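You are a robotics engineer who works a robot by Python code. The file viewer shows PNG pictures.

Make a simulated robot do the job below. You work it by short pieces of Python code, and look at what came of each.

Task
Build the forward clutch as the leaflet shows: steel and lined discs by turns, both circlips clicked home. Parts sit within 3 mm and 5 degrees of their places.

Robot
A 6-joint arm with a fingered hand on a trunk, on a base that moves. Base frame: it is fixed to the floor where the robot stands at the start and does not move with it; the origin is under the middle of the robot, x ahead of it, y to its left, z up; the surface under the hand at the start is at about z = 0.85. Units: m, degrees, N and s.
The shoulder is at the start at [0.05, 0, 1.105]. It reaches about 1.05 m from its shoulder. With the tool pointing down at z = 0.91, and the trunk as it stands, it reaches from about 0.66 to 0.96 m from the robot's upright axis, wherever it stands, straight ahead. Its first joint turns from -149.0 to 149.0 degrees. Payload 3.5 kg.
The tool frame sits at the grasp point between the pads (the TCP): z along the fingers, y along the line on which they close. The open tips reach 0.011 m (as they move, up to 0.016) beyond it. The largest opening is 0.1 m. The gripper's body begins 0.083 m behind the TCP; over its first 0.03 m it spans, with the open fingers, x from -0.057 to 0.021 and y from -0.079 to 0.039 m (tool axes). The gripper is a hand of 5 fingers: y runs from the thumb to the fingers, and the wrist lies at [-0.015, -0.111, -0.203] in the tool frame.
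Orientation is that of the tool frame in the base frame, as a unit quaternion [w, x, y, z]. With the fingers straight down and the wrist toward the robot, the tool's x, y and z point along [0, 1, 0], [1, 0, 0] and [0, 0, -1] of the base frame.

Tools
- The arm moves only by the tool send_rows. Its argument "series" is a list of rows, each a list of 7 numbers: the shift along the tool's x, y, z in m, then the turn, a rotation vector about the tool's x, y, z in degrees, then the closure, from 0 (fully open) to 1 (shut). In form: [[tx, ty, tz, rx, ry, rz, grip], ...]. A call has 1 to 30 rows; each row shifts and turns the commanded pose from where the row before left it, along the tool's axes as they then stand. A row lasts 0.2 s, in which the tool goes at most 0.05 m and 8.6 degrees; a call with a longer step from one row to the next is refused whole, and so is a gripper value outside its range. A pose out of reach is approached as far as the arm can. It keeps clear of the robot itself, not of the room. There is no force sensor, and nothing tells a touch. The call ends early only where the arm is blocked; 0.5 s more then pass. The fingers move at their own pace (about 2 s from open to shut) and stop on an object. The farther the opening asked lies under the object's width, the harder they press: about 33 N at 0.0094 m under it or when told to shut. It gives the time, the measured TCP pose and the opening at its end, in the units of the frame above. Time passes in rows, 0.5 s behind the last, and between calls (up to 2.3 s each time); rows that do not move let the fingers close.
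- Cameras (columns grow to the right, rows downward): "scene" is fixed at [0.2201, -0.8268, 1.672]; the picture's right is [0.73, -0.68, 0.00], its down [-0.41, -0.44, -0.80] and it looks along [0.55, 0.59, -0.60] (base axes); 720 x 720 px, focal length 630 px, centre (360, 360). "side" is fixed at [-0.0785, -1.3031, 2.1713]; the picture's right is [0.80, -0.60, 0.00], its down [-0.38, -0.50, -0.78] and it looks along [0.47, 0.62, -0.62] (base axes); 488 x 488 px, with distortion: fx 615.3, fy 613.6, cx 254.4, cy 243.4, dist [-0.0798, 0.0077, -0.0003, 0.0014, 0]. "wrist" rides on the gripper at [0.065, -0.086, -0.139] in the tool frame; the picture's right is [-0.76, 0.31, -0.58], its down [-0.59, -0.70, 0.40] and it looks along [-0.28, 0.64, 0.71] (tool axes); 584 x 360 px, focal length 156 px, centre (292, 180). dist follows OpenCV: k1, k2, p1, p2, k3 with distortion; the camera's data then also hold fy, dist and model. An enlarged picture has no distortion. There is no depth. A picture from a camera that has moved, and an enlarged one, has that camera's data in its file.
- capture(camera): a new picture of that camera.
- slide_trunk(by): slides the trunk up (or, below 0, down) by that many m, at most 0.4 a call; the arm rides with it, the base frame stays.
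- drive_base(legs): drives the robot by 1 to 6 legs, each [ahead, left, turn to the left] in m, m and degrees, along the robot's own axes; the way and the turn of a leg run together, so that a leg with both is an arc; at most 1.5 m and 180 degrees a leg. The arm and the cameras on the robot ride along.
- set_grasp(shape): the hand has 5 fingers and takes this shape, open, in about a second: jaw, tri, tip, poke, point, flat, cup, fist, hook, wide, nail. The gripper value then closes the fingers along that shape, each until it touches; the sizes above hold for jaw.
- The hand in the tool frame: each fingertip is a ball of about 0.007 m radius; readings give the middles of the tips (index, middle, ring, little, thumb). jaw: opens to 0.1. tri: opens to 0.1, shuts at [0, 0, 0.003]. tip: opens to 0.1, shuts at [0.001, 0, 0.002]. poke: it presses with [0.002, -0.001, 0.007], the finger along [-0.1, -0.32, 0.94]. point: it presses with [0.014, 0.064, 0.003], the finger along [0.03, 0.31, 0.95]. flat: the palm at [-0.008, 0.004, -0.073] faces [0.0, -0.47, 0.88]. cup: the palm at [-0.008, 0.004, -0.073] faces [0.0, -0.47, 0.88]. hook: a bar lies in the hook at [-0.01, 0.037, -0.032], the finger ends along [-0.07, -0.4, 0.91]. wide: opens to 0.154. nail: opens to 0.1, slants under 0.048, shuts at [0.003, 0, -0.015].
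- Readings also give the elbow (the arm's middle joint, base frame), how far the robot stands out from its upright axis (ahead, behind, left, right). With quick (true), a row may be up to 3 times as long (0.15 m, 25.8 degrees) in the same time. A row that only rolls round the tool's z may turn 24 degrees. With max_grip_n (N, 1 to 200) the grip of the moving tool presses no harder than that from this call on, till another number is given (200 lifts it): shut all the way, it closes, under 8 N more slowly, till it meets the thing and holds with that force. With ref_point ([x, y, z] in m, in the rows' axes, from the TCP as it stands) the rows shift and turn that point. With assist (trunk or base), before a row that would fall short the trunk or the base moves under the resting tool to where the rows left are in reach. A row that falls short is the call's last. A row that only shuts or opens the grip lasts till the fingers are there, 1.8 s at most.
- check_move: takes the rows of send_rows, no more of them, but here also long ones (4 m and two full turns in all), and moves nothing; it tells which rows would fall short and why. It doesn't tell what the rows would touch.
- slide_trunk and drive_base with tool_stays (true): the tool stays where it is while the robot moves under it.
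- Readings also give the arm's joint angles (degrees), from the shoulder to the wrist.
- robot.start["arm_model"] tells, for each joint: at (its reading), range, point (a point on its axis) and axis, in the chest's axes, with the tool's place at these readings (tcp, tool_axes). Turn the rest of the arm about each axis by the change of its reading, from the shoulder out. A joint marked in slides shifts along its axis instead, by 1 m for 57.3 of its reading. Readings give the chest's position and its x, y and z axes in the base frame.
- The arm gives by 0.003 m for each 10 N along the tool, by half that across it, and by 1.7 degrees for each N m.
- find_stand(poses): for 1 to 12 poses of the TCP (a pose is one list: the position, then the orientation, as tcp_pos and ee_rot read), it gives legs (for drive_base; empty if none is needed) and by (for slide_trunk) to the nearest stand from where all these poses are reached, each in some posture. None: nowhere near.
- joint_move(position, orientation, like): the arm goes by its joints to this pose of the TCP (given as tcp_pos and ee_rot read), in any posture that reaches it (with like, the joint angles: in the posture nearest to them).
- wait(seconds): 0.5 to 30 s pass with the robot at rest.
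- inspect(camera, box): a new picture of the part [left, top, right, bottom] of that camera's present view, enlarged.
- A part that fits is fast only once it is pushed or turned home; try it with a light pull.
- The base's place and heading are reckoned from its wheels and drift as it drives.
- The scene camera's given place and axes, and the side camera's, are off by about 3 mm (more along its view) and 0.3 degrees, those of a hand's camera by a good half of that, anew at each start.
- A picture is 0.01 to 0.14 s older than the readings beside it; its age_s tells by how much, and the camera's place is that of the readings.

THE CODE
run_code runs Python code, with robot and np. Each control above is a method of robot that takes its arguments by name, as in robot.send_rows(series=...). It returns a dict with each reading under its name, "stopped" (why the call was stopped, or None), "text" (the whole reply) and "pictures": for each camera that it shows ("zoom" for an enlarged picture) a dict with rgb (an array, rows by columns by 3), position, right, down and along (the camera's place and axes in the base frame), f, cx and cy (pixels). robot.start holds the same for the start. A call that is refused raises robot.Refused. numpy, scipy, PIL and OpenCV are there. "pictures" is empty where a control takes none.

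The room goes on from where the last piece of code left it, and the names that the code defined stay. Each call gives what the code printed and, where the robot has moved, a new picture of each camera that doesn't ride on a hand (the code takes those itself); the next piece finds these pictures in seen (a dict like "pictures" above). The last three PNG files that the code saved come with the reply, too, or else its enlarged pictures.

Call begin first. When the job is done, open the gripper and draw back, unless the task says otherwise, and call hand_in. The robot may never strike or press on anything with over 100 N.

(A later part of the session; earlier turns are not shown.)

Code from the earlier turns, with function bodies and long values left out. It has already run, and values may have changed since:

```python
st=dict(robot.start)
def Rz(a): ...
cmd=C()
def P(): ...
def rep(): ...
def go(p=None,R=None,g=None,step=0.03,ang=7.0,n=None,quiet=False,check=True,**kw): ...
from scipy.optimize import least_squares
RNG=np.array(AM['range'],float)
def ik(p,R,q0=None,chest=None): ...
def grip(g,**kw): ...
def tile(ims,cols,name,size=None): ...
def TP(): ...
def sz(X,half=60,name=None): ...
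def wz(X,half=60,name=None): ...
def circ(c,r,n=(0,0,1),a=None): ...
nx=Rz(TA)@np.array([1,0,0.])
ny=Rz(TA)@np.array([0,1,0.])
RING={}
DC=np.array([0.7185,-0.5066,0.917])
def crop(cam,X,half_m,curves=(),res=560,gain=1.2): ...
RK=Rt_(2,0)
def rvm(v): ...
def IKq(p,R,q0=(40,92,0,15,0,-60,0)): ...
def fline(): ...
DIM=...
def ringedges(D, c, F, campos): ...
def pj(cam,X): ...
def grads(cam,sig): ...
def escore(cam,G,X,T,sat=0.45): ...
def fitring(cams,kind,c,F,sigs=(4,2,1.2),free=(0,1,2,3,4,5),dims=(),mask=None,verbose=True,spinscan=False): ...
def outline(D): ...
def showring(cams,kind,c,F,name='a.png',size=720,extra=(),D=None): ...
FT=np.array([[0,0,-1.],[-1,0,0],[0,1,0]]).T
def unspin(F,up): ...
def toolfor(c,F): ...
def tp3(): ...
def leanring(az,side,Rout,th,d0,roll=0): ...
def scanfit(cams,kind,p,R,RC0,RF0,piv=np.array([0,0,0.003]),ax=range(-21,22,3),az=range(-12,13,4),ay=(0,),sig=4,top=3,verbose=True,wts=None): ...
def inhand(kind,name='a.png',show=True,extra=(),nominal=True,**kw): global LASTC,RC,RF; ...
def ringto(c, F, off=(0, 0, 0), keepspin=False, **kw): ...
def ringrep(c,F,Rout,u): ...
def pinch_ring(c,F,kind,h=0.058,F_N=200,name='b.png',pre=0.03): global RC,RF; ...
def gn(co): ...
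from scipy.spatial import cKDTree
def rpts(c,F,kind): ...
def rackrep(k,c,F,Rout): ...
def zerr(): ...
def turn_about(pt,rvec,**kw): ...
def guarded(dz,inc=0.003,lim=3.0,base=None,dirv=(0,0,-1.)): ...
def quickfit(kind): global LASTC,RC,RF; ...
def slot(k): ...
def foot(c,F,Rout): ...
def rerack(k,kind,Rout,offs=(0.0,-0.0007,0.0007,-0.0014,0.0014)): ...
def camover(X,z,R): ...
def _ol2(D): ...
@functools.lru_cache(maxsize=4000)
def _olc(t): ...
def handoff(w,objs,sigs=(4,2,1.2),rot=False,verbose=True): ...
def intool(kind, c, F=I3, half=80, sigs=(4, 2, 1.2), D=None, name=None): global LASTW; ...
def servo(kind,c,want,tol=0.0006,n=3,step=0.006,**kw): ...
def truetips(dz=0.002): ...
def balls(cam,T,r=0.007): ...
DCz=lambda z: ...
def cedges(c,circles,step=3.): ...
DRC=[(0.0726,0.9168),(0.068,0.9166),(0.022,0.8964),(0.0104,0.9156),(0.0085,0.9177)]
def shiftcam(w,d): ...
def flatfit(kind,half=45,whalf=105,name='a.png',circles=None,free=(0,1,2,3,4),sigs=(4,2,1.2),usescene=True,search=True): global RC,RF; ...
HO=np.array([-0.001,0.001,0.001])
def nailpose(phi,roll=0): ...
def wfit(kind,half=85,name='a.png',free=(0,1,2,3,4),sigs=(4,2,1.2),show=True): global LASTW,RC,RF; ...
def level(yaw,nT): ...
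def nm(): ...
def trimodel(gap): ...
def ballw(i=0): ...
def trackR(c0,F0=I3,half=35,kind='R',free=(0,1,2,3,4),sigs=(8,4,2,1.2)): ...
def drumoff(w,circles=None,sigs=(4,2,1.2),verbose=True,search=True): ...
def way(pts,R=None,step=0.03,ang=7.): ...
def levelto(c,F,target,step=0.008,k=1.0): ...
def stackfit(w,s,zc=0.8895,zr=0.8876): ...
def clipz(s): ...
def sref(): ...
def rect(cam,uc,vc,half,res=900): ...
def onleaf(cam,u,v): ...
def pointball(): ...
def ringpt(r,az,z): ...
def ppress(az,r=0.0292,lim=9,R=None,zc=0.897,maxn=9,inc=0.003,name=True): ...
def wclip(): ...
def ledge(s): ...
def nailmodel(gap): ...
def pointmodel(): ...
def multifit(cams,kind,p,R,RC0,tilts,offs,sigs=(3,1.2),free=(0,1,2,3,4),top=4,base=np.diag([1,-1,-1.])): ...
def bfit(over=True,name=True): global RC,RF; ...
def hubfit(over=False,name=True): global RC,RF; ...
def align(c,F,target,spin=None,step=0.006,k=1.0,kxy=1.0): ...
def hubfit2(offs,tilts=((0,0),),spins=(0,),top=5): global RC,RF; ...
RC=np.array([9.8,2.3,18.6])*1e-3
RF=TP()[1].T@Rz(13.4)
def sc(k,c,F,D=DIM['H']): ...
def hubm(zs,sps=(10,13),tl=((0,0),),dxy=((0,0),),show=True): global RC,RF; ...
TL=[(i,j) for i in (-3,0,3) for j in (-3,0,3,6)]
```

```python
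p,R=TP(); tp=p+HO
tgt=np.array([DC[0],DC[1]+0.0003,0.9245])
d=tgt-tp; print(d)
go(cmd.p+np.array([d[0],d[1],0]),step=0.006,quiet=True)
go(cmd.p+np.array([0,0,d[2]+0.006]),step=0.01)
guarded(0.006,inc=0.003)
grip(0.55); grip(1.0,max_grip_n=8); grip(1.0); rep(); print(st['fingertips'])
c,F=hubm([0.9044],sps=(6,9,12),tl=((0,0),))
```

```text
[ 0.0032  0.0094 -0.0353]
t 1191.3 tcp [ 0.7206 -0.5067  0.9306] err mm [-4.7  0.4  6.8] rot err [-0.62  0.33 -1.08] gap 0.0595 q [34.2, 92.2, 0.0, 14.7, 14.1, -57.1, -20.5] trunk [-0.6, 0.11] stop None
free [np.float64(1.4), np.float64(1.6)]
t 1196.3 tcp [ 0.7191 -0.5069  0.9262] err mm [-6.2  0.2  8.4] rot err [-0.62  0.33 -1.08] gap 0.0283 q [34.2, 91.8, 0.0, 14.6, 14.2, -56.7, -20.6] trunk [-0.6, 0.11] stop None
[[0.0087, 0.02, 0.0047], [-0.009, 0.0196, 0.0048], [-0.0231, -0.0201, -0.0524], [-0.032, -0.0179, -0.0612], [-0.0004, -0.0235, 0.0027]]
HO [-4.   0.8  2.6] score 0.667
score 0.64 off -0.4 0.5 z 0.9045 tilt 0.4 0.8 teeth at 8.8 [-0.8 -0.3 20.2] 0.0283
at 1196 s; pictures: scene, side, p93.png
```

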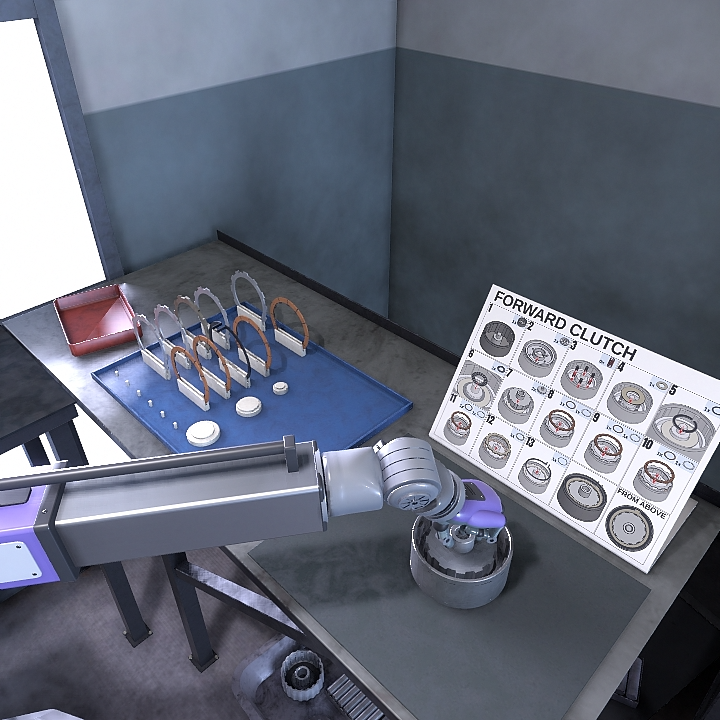

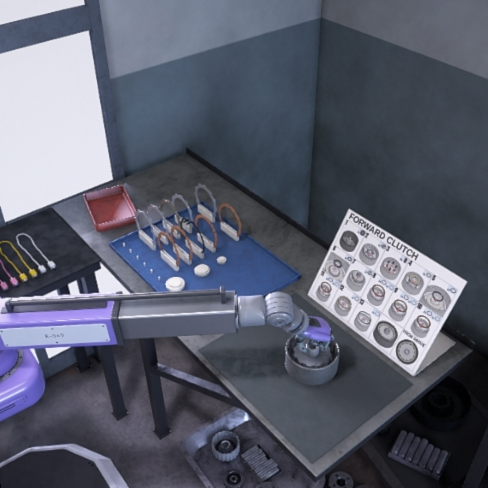

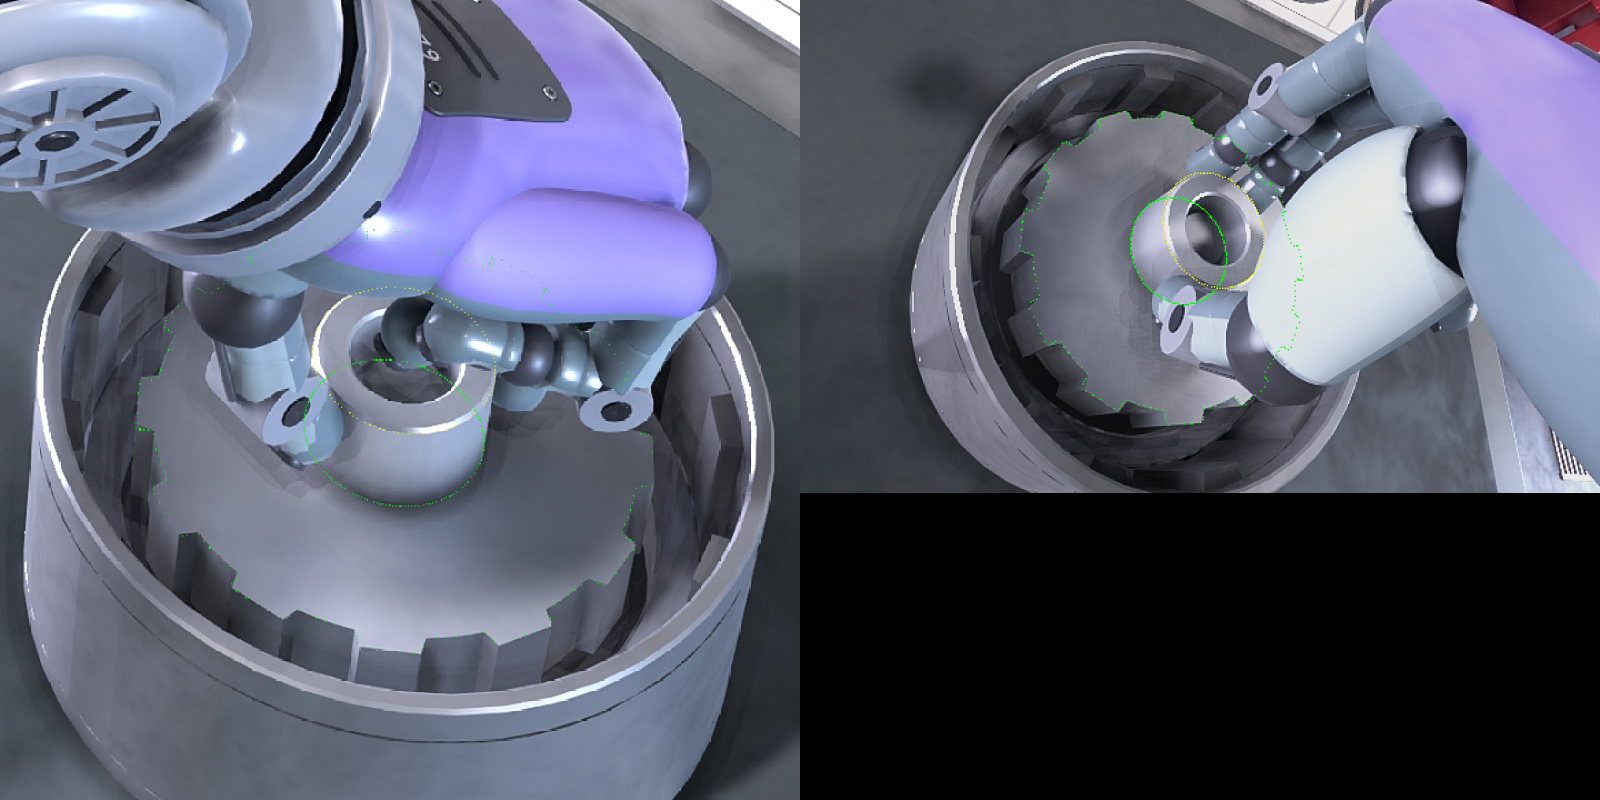

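```python
go(cmd.p,Rz(8.4)@cmd.R,ang=2)
c,F=hubm([0.9044],sps=(12,15,18),tl=((0,0),),show=False)
grip(0.4); go(cmd.p+np.array([0,0,0.04]),step=0.01)
c,F=hubm([0.9044],sps=(12,15,18),tl=((0,0),))
```

```text
t 1197.6 tcp [ 0.7201 -0.5074  0.9262] err mm [-5.2 -0.3  8.4] rot err [-0.78  0.35 -1.16] gap 0.0283 q [35.3, 91.8, 0.0, 15.2, 19.9, -59.6, -31.2] trunk [-0.6, 0.11] stop None
HO [-3.9  0.5  2. ] score 0.661
score 0.65 off 0.3 0.6 z 0.9043 tilt 0.2 -0.4 teeth at 16.3 [ 0.  -0.3 19.8] 0.0283
t 1200.7 tcp [ 0.7199 -0.5065  0.9665] err mm [-5.4  0.6  8.7] rot err [-0.7   0.42 -1.16] gap 0.0599 q [35.2, 94.9, 0.0, 15.3, 19.4, -62.5, -29.9] trunk [-0.6, 0.11] stop None
HO [-3.4  1.1  2.7] score 0.753
score 0.76 off 0.3 0.6 z 0.9049 tilt 0.4 -0.2 teeth at 16.1 [-2.7 -0.8 59.9] 0.0599
at 1201 s; pictures: scene, side, p94.png
```

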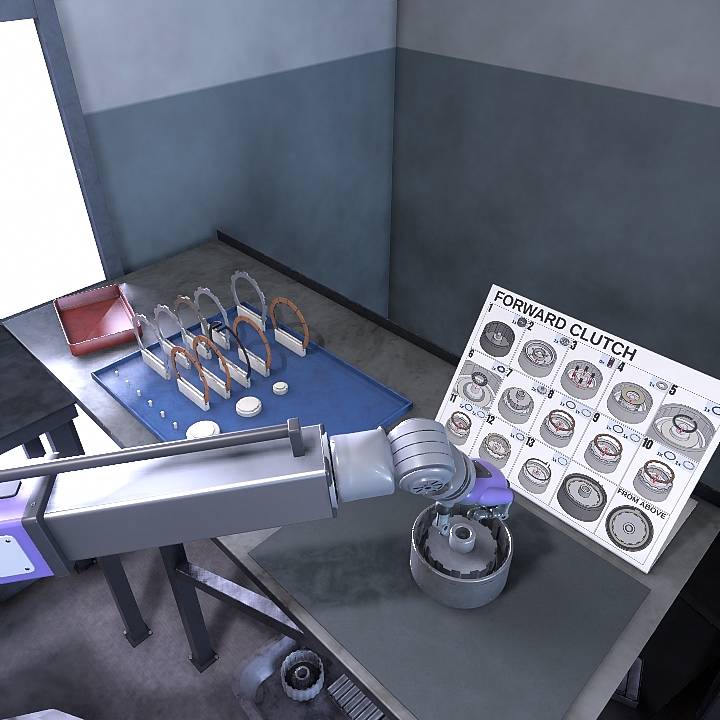

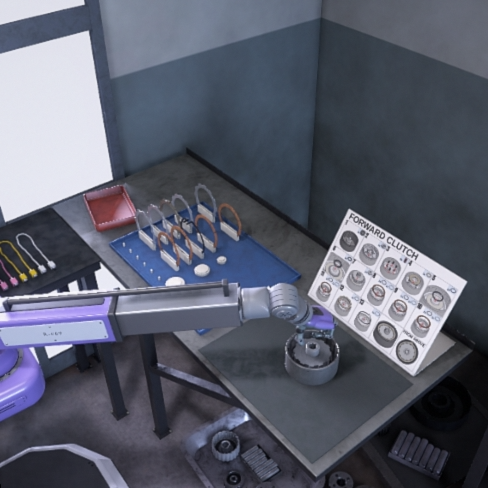

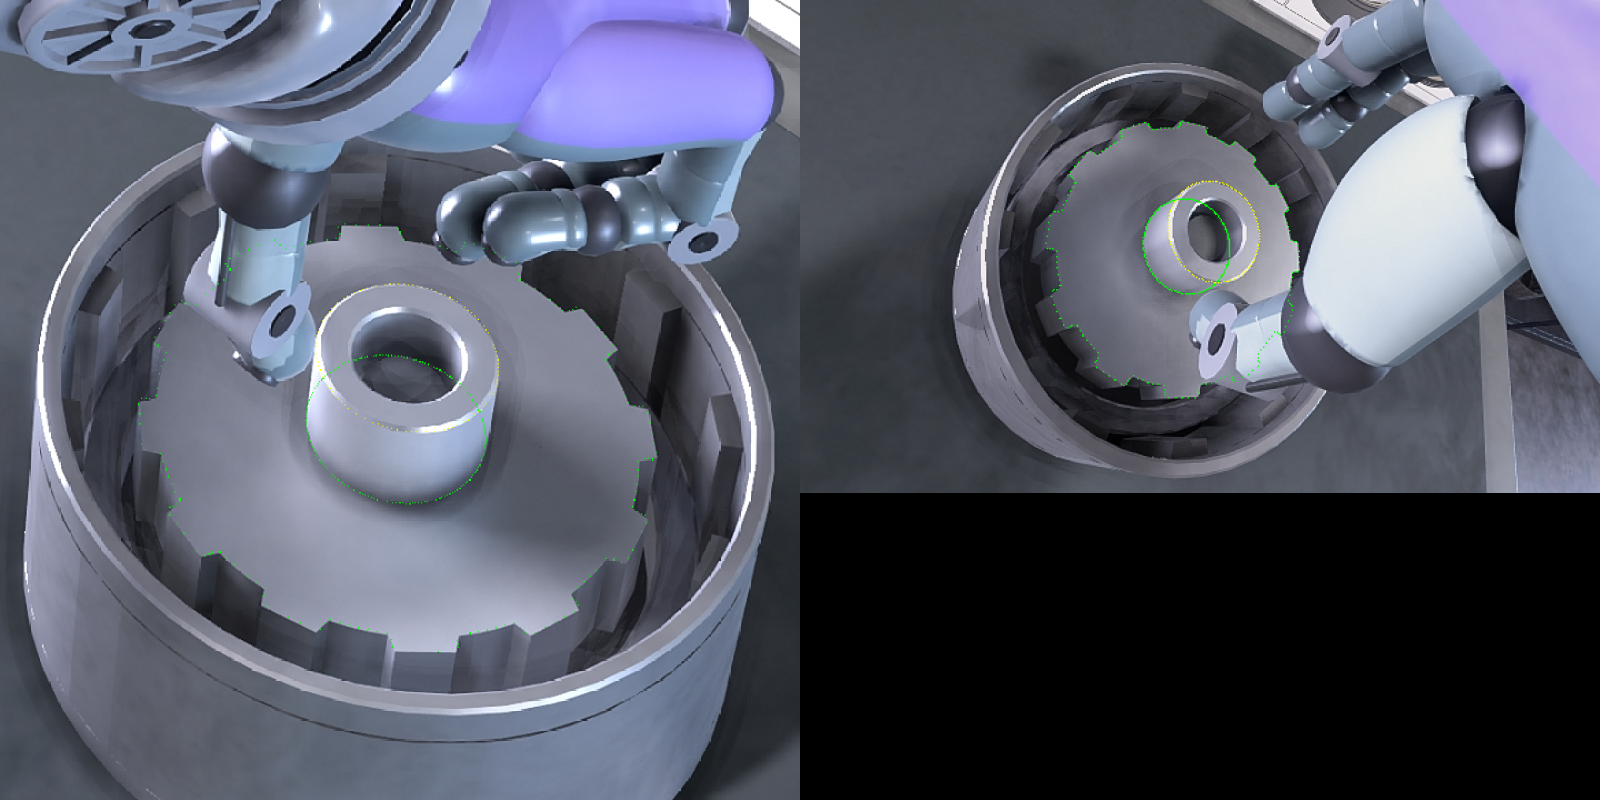

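```python
print(RNG, FT)
def layR(psi,tilt):
    d=np.array([np.cos(np.radians(psi)),np.sin(np.radians(psi)),0]); t=np.radians(tilt)
    z=d*np.cos(t)-np.array([0,0,1.])*np.sin(t); y=-(np.array([0,0,1.])*np.cos(t)+d*np.sin(t)); x=np.cross(y,z)
    return np.c_[x,y,z]
for psi in (-118,-88,-58,-28,2,32):
    for tilt in (0,15):
        R=layR(psi,tilt); p=DCz(0.922)-R[:,2]*0.0575
        for s7 in (150,-150):
            q,m,cst=ik(p,R,[30,92,0,8,0,-45,s7])
            print(psi,tilt,q.round(0),'margin',m.min().round(1),'%.0e'%cst)
for k in RING:
    q,m,cst=ik(RING[k]+[0,0,0.0575],RK,[0,92,0,8,0,-60,0]); print(k,q.round(1),m.min().round(1))
```

```text
[[-147.  147.]
 [  38.  138.]
 [   0.    0.]
 [   0.   19.]
 [-164.  164.]
 [-115.  115.]
 [-172.  172.]] [[ 0. -1.  0.]
 [ 0.  0.  1.]
 [-1.  0.  0.]]
-118 0 [ 13.  85.   0.  23. -52. -99. 283.] margin -110.8 8e-30
-118 0 [ 13.  85.   0.  23. -52. -99. -77.] margin -4.1 3e-30
-118 15 [ 15.  90.   0.  22. -37. -97. 280.] margin -108.2 2e-30
-118 15 [ 15.  90.   0.  22. -37. -97. -80.] margin -3.4 3e-30
-88 0 [ 13.  85.   0.  15. -53. -75. 266.] margin -93.6 3e-29
-88 0 [ 13.  85.   0.  15. -53. -75. -94.] margin 3.6 8e-30
-88 15 [ 15.  89.   0.  16. -37. -79. 257.] margin -84.5 3e-30
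-88 15 [  15.   89.    0.   16.  -37.  -79. -103.] margin 3.2 3e-30
-58 0 [ 18.  84.   0.   9. -44. -47. 240.] margin -68.0 3e-29
-58 0 [  18.   84.    0.    9.  -44.  -47. -120.] margin 8.7 5e-30
-58 15 [ 20.  89.   0.  10. -26. -60. 225.] margin -52.9 5e-30
-58 15 [  20.   89.    0.   10.  -26.  -60. -135.] margin 8.9 2e-29
-28 0 [ 30.  83.   0.   6.   3. -30. 176.] margin -3.9 9e-30
-28 0 [  30.   83.    0.    6.    3.  -30. -184.] margin -12.1 7e-30
-28 15 [ 30.  89.   0.   8.   1. -51. 178.] margin -5.5 2e-29
-28 15 [  30.   89.    0.    8.    1.  -51. -182.] margin -10.5 2e-29
2 0 [ 42.  84.   0.   8.  46. -50. 116.] margin 8.4 3e-30
2 0 [  42.   84.    0.    8.   46.  -50. -244.] margin -72.1 1e-30
2 15 [ 40.  89.   0.  10.  28. -62. 131.] margin 9.3 3e-30
2 15 [  40.   89.    0.   10.   28.  -62. -229.] margin -57.1 6e-30
32 0 [ 48.  85.   0.  15.  53. -79.  91.] margin 4.0 4e-30
32 0 [  48.   85.    0.   15.   53.  -79. -269.] margin -96.5 3e-29
32 15 [ 45.  89.   0.  15.  37. -82. 100.] margin 3.8 7e-30
32 15 [  45.   89.    0.   15.   37.  -82. -260.] margin -88.3 4e-30
L1 [-17.5  97.3   0.    4.1 -10.6 -61.7  17.4] 4.1
L2 [-16.2  96.7   0.    6.8  -9.8 -60.9  16.1] 6.8
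CL [-15.1  96.7   0.    9.6  -9.1 -60.7  14.8] 9.4
L3 [-14.2  95.8   0.   12.4  -8.5 -59.7  14. ] 6.6
L4 [-12.7  95.1   0.   18.   -7.5 -58.7  12.3] 1.0
S1 [-30.7  97.    0.    7.2 -18.7 -64.8  31.7] 7.2
S2 [-28.6  96.6   0.    9.7 -17.6 -63.7  29.7] 9.3
PP [-26.8  96.1   0.   12.3 -16.5 -62.7  27.8] 6.7
S3 [-25.2  95.8   0.   14.9 -15.6 -61.9  26.2] 4.1
S4 [-22.5  95.1   0.   20.2 -14.  -60.6  23.4] -1.2
at 1201 s; pictures: none, as the robot has not moved
```

```python
grip(0.75,max_grip_n=200)
way([(np.array([0.715,-0.50,1.06]),cmd.R),(RING['S1']+[0,0,0.14],RK),(RING['S1']+[0,0,0.098],RK)],step=0.04)
rep()
def rackF(spin=0.):
    return np.c_[[0,0,1.],np.cross(nx,[0,0,1.]),nx]@rvm([0,0,spin])
s=sz(RING['S1'],55)
cS,FS,_=fitring([s],'S',RING['S1'],rackF(),free=(1,2,5),sigs=(3,2,1.2))
print(cS-RING['S1'],np.degrees(FS[:,0]@ny))
HO[:]=[0.001,0.003,0.001]
v=intool('S',RING['S1'],F=FS,half=100)
showring([s,LASTW],'S',RING['S1'],FS,name=nm(),size=800)
```

```text
t 1208.3 tcp [0.6329 0.2447 1.0112] err mm [ 8.3  1.9 -4.6] rot err [-0.9   0.55 -1.03] gap 0.0243 q [-30.5, 100.4, 0.0, 8.0, -18.8, -69.0, 30.9] trunk [-0.6, 0.11] stop None
ring c [0.6241 0.2441 0.9191] n [0.999 0.035 0.   ] score 0.719 {}
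[-0.0006  0.002   0.    ] 0.06449157915719864
in tool [-0.3 -5.4 93.7] HO [ 1.8 -0.4 -0.8]
at 1208 s; pictures: scene, side, p95.png
```

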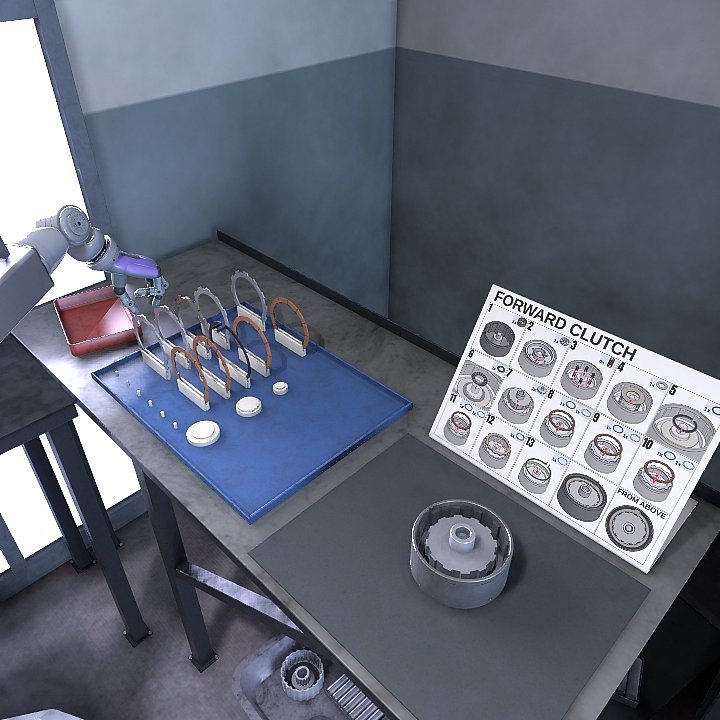

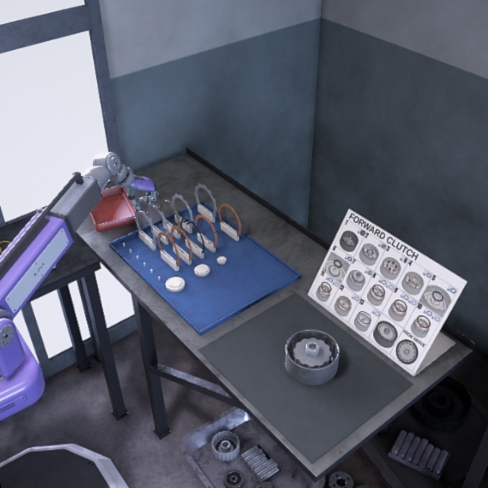

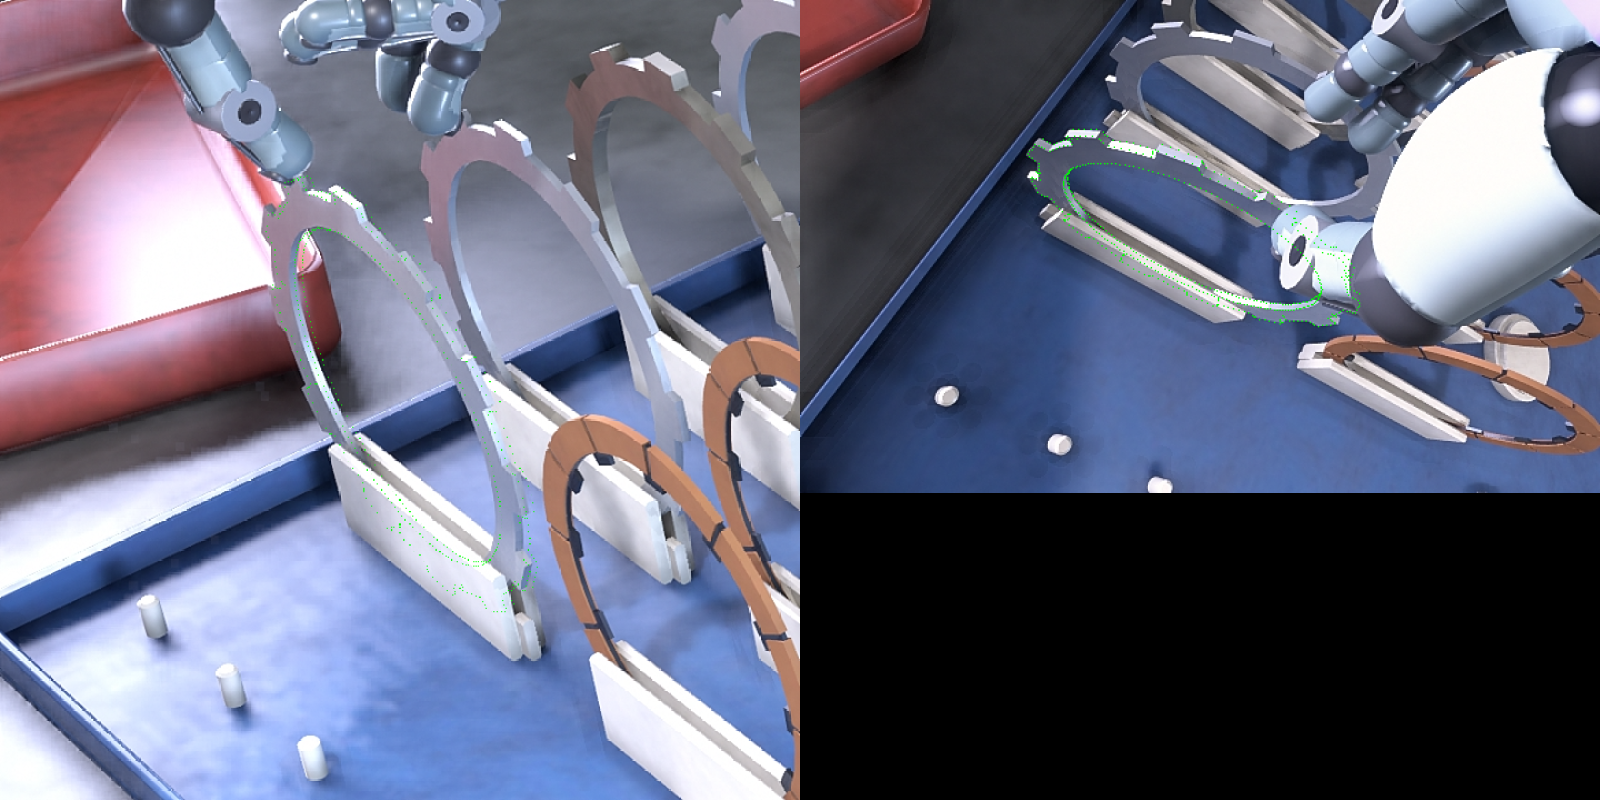

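```python
cmd.R=rvm([-0.9,0.4,-1.05])@cmd.R; cmd.p=P()
RING['S1']=np.array([0.6243,0.2437,0.9191])
go(RING['S1']+[0,0,0.09],RK,step=0.006)
HO[:]=0
v=intool('S',RING['S1'],F=rackF(),half=100)
p,R=TP(); w=LASTW
c,F,_=fitring([sz(RING['S1'],55),w],'S',RING['S1'],rackF(),sigs=(2,1.2)); print(c-RING['S1'],F.round(3)); print(R.T@(c-p-HO),R.T@F)
showring([w],'S',c,F,name=nm(),size=1000)
```

```text
t 1209.0 tcp [0.6243 0.2432 1.0098] err mm [ 0.  -0.5  0.7] rot err [-0.32 -0.17 -0.06] gap 0.0243 q [-30.6, 100.3, 0.0, 7.4, -18.3, -67.9, 30.4] trunk [-0.6, 0.11] stop None
in tool [-1.  2. 92.] HO [-2.1  1.4  1.7]
ring c [0.6242 0.2442 0.9193] n [0.999 0.035 0.004] score 0.733 {}
[-0.0001  0.0005  0.0002] [[-0.003  0.035  0.999]
 [-0.008 -0.999  0.035]
 [ 1.    -0.008  0.004]]
[-0.0005  0.0019  0.0918] [[-0.0106 -0.9999  0.0008]
 [-0.0023  0.0008  1.    ]
 [-0.9999  0.0106 -0.0023]]
at 1209 s; pictures: scene, side, p96.png
```

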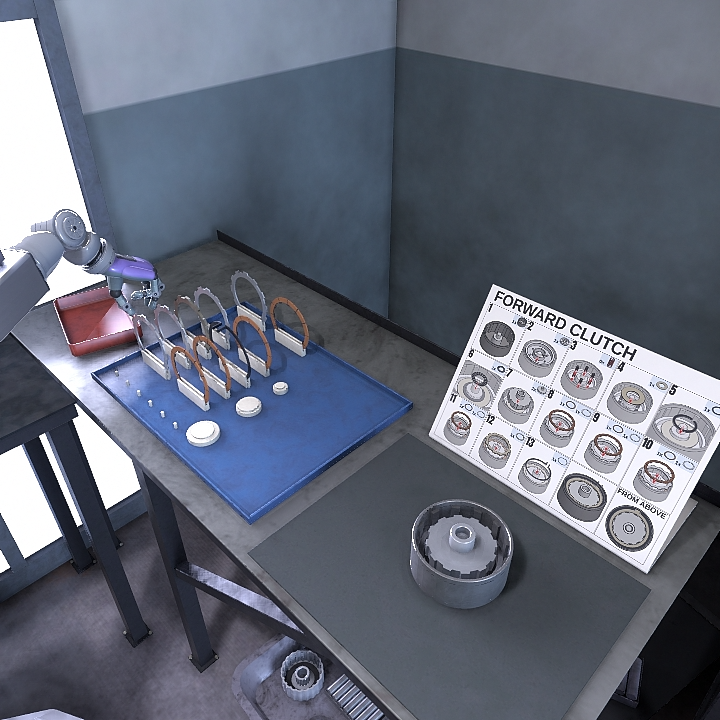

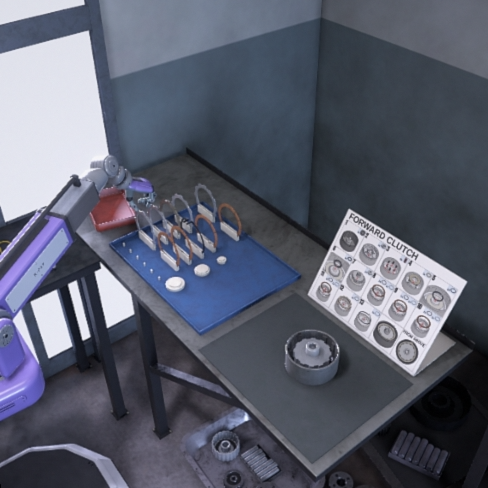

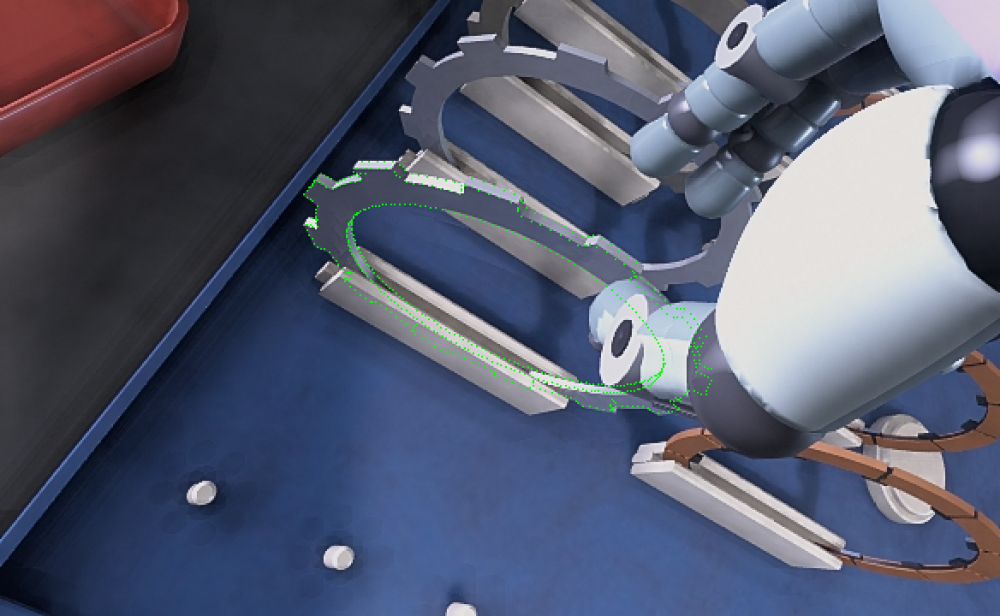

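```python
cS=c.copy(); FS=rackF()
v=R.T@(c-p-HO); want=np.array([0,-0.0005,0.060])
e=v-want
go(cmd.p+cmd.R@np.array([e[0],e[1],0]),step=0.004,quiet=True); go(cmd.p+cmd.R@np.array([0,0,e[2]]),step=0.008)
v=servo('S',cS,want,F=FS,half=100,n=2)
grip(0.88); print(tp3())
pp=cS+[0,0,0.058]
cams=[sz(pp,half=25),wz(pp-HO,60)]
tile([crop(k,pp-(HO if i else 0),0.025,[],res=600) for i,k in enumerate(cams)],2,nm())
```

```text
t 1211.1 tcp [0.6248 0.2434 0.9783] err mm [-1.9  0.1  1. ] rot err [-0.32 -0.01 -0.06] gap 0.0243 q [-30.6, 97.4, 0.0, 7.1, -18.7, -65.1, 31.4] trunk [-0.6, 0.11] stop None
in tool [-1.4  0.6 59. ] HO [-2.2  2.4  0.5]
in tool [-0.1  0.1 60.6] HO [-3.2  2.7  0.8]
[[8.0, 10.4, 3.3], [-9.9, 11.1, 2.3], [0.0, -9.1, 0.8]]
at 1213 s; pictures: scene, side, p97.png
```

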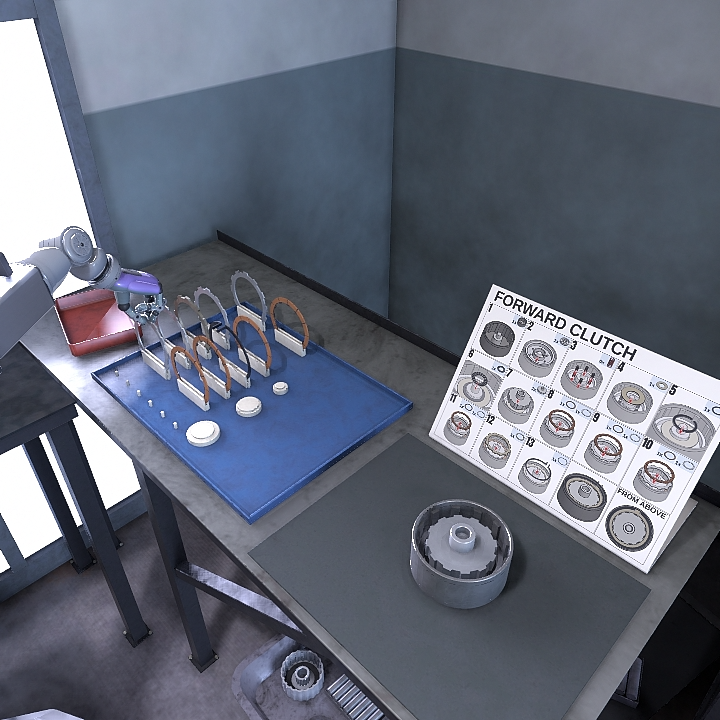

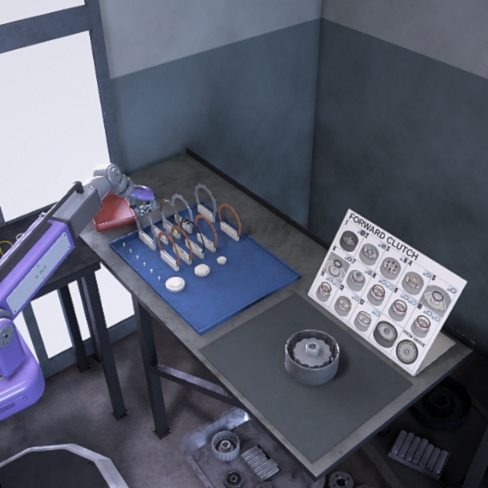

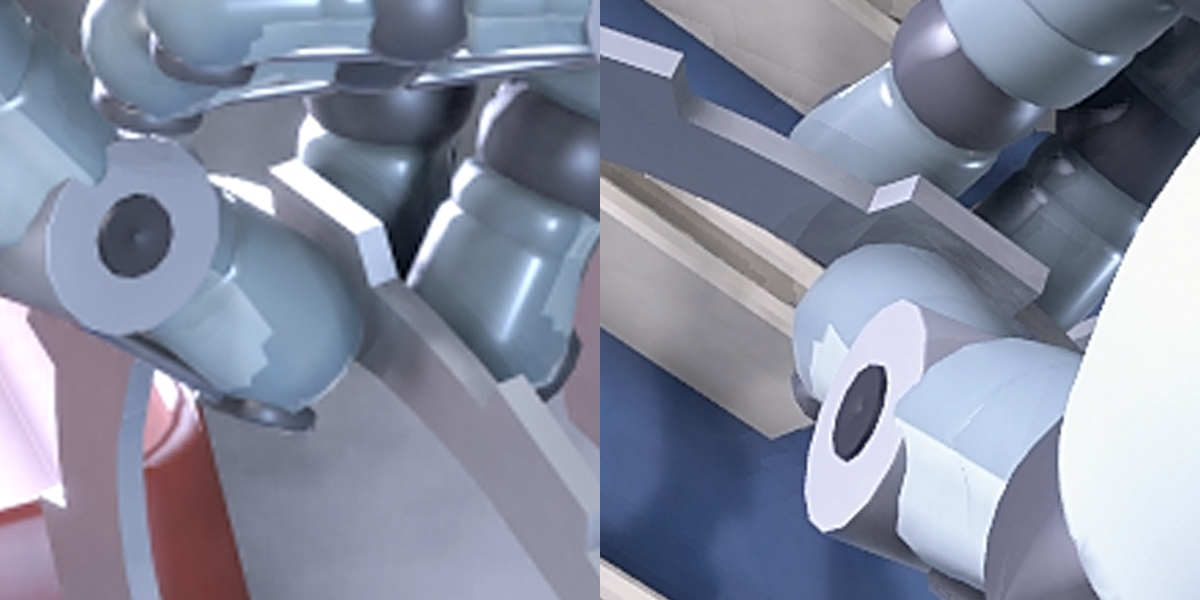

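```python
grip(1.0,max_grip_n=200); print(tp3(),st['finger_gap'])
RC=np.array([0,0,0.060]); RF=FT.copy()
go(cmd.p+[0,0,0.012],step=0.004,quiet=True); go(cmd.p+[0,0,0.028],step=0.008)
im1=wfit('S',half=100,free=(0,1,2,3,4,5),show=False)
go(cmd.p+[0,0,0.12],step=0.02)
im2=wfit('S',half=100,free=(0,1,2,3,4,5),show=False); print(RF.round(3),tp3())
tile([im1,im2],2,nm(),size=800)
```

```text
[[9.2, 8.9, 2.1], [-9.7, 7.1, 4.2], [0.2, -9.7, 2.9]] 0.005
t 1217.4 tcp [0.6258 0.2421 1.0196] err mm [-2.3 -0.   2. ] rot err [-0.16  0.16  0.43] gap 0.0 q [-30.2, 101.2, 0.0, 7.5, -17.5, -68.6, 29.3] trunk [-0.6, 0.11] stop None
in tool [-0.2 -6.2 57.9] [0.01  1.    0.002] world n [ 0.999  0.048 -0.003] score 0.58 gap 0.0
t 1219.2 tcp [0.6263 0.2428 1.1397] err mm [-1.8  0.7  2.1] rot err [-0.16  0.16  0.43] gap 0.0 q [-30.3, 111.7, 0.0, 9.5, -16.6, -78.7, 26.2] trunk [-0.6, 0.11] stop None
in tool [-1.5 -6.3 56. ] [ 0.022  1.    -0.016] world n [0.998 0.06  0.014] score 0.58 gap 0.0
[[ 0.001 -1.     0.022]
 [-0.016  0.022  1.   ]
 [-1.    -0.001 -0.016]] [[9.3, 5.1, 1.8], [-8.3, 2.4, 2.7], [-1.0, -3.5, 1.6]]
at 1219 s; pictures: scene, side, p98.png
```

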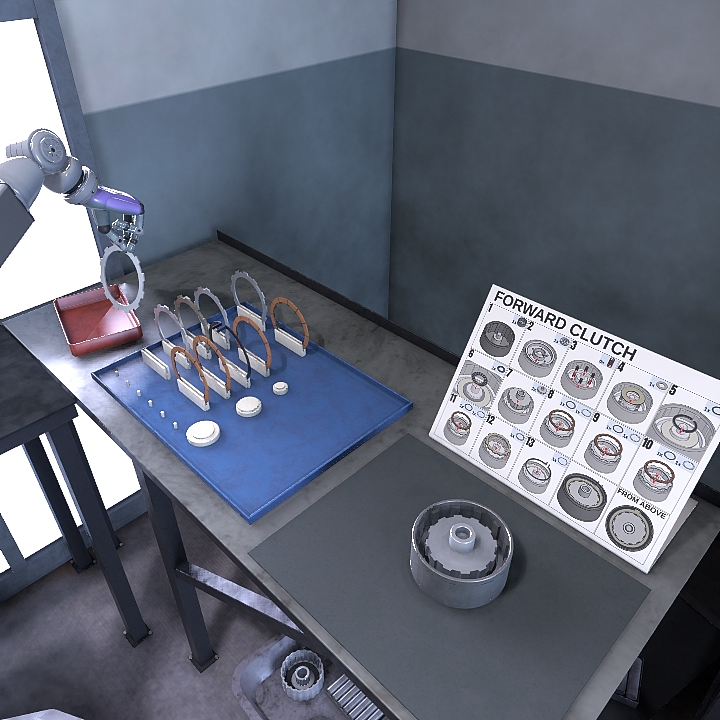

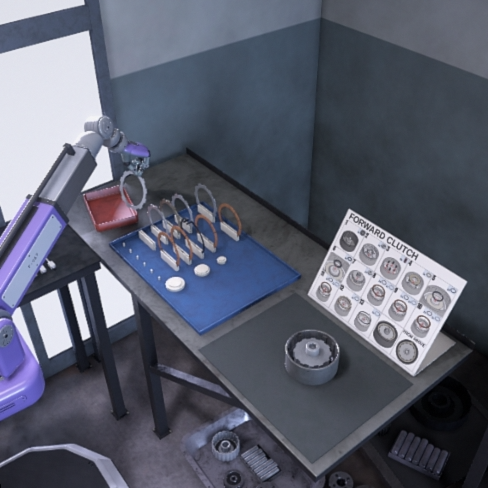

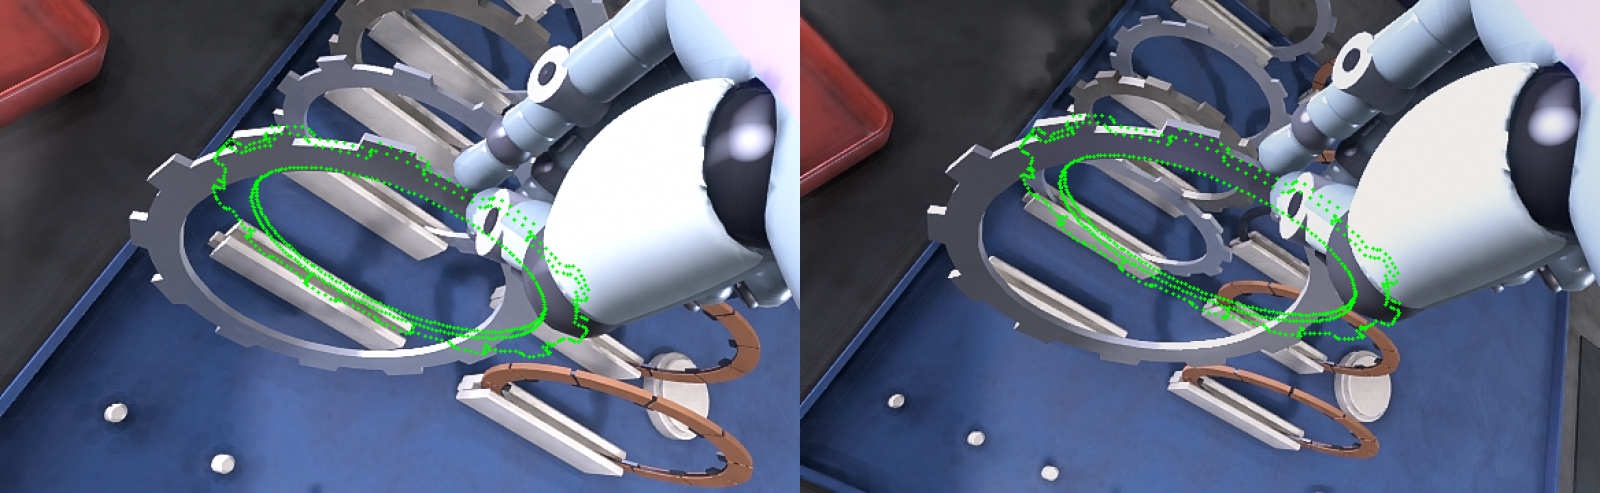

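```python
p,R=TP(); 
cams=[sz(p+R@np.array([0,0,0.04]),half=50),wz(p+R@np.array([0,0,0.05]),110)]
z2=[sz(p,half=20),wz(p,45)]
tile([k['rgb'] for k in cams+z2],2,nm(),size=800)
```

```text
at 1219 s; pictures: p99.png
```

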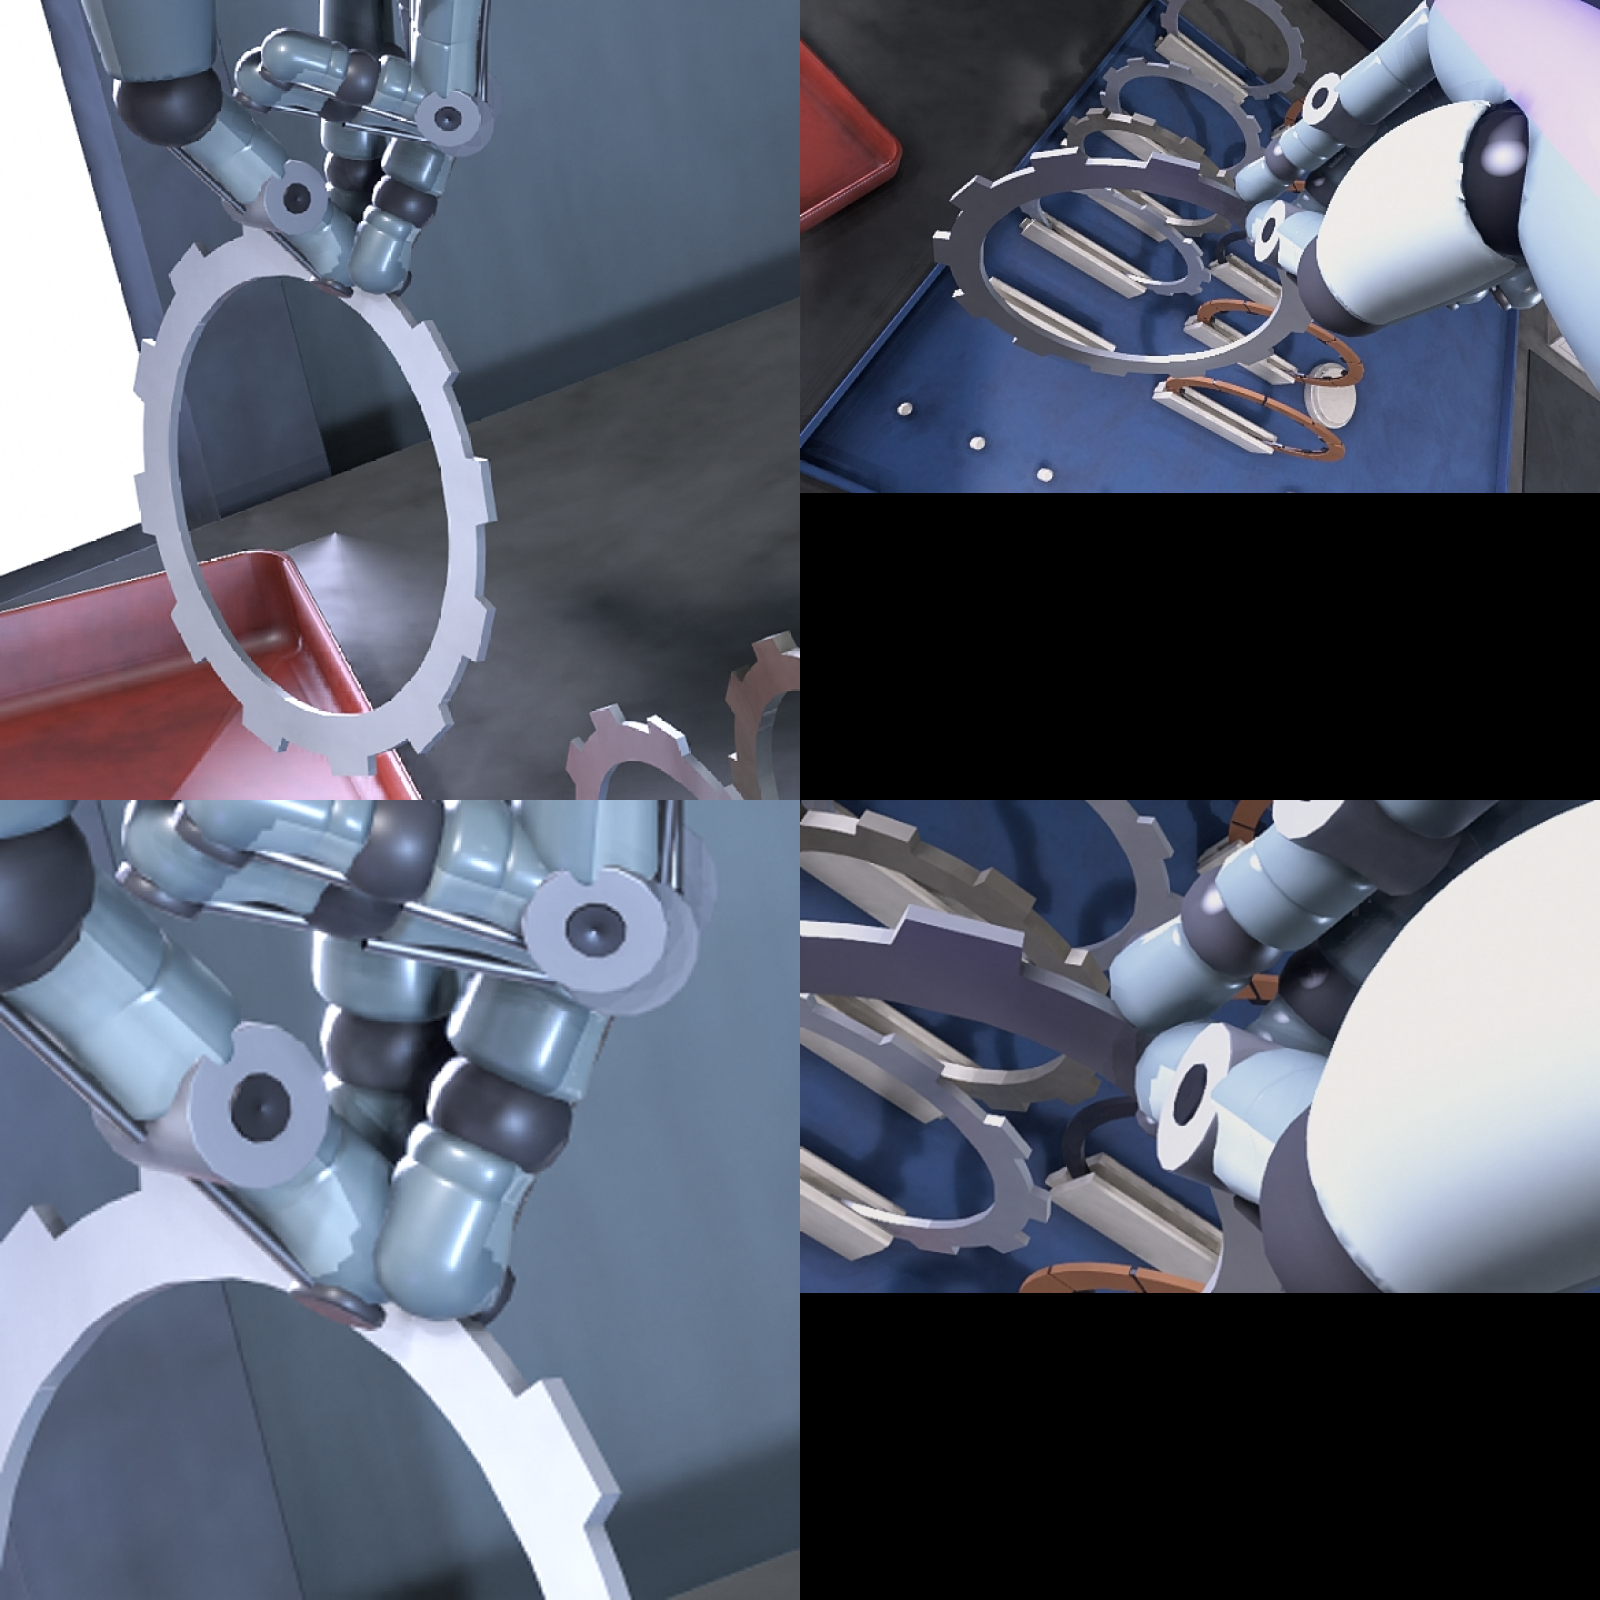

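```python
c2,F2=scanfit(cams,'S',p,R,np.array([0,0,0.060]),FT,ax=range(-24,25,4),az=range(-44,45,4),ay=(-10,-5,0,5,10),top=5)
RC=R.T@(c2-p); RF=R.T@F2; print((RC*1000).round(1),RF.round(3))
showring(cams,'S',c2,F2,name=nm(),size=800)
tips=np.array(st['fingertips'])[[0,1,4]]
print(((tips-RC)@RF*1000).round(1))
```

```text
score 0.543 c [0.6342 0.2551 1.0844] n [ 0.942 -0.323  0.09 ]
[12.5  7.5 54.2] [[-0.165 -0.919 -0.359]
 [-0.159 -0.334  0.929]
 [-0.973  0.21  -0.091]]
[[51.9 -7.3  3.7]
 [54.4 10.   7.4]
 [55.2  5.  -0.6]]
at 1219 s; pictures: p100.png
```

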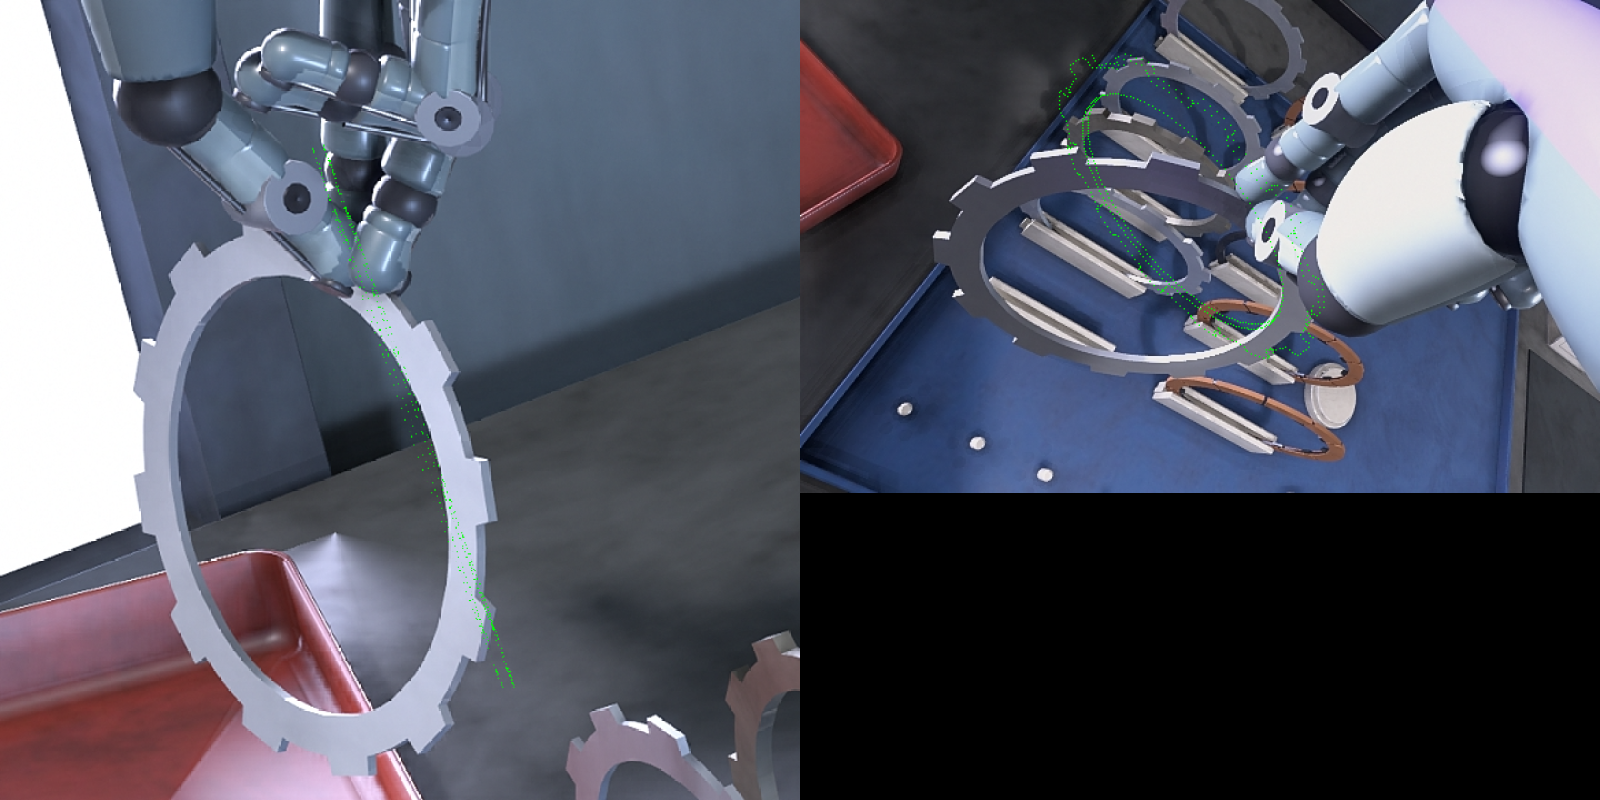

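```python
def circfit(cams,pts,r,c0,n0,size=800):
    def res(x):
        c=x[:3]; n=x[3:]/np.linalg.norm(x[3:]); C=circ(c,r,n,np.arange(0,360,1.)); out=[]
        for k,u in zip(cams,pts):
            U=pj(k,C); uu=np.array(u,float)*k['rgb'].shape[1]/size
            out+=list(cKDTree(U).query(uu)[0])
        return np.r_[out,(np.linalg.norm(x[3:])-1)*10]
    s=least_squares(res,np.r_[c0,n0],x_scale=[.01]*3+[.1]*3,diff_step=1e-3); print('rms',np.sqrt(2*s.cost/len(s.fun)))
    return s.x[:3],s.x[3:]/np.linalg.norm(s.x[3:])
ps=[(265,277),(215,305),(188,380),(180,480),(200,580),(250,665),(320,712),(380,705),(425,650),(447,560),(443,460),(415,370),(370,310)]
pw=[(185,245),(215,205),(280,190),(360,197),(430,222),(478,290),(450,335),(380,357),(300,345),(225,305)]
cams2=[cams[0],shiftcam(cams[1],HO)]
c3,n3=circfit(cams2,[ps,pw],0.0524,p+np.array([-0.005,0,-0.06]),np.array([0.9,0.4,0.05]))
F3=unspin(np.c_[[0,0,1.],[0,1,0],n3],np.array([0,0,1.]))
c2,F2,_=fitring(cams2,'S',c3,F3,spinscan=True)
RC=R.T@(c2-p-HO); RF=R.T@F2; print((RC*1000).round(1),RF.round(3))
showring(cams2,'S',c2,F2,name=nm(),size=800)
tl=((tips-RC)@RF*1000); print(tl.round(1),np.hypot(tl[:,0],tl[:,1]).round(1))
```

```text
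rms 3.5798090576169708
ring c [0.6048 0.255  1.0752] n [ 0.933  0.187 -0.309] score 0.888 {}
[ 10.7 -18.7  64.3] [[-0.16  -0.976  0.151]
 [ 0.33   0.092  0.94 ]
 [-0.93   0.2    0.307]]
[[66.2 -9.   2.9]
 [67.3  8.1 -2. ]
 [65.2  0.3 -6.8]] [66.8 67.8 65.2]
at 1219 s; pictures: p101.png
```

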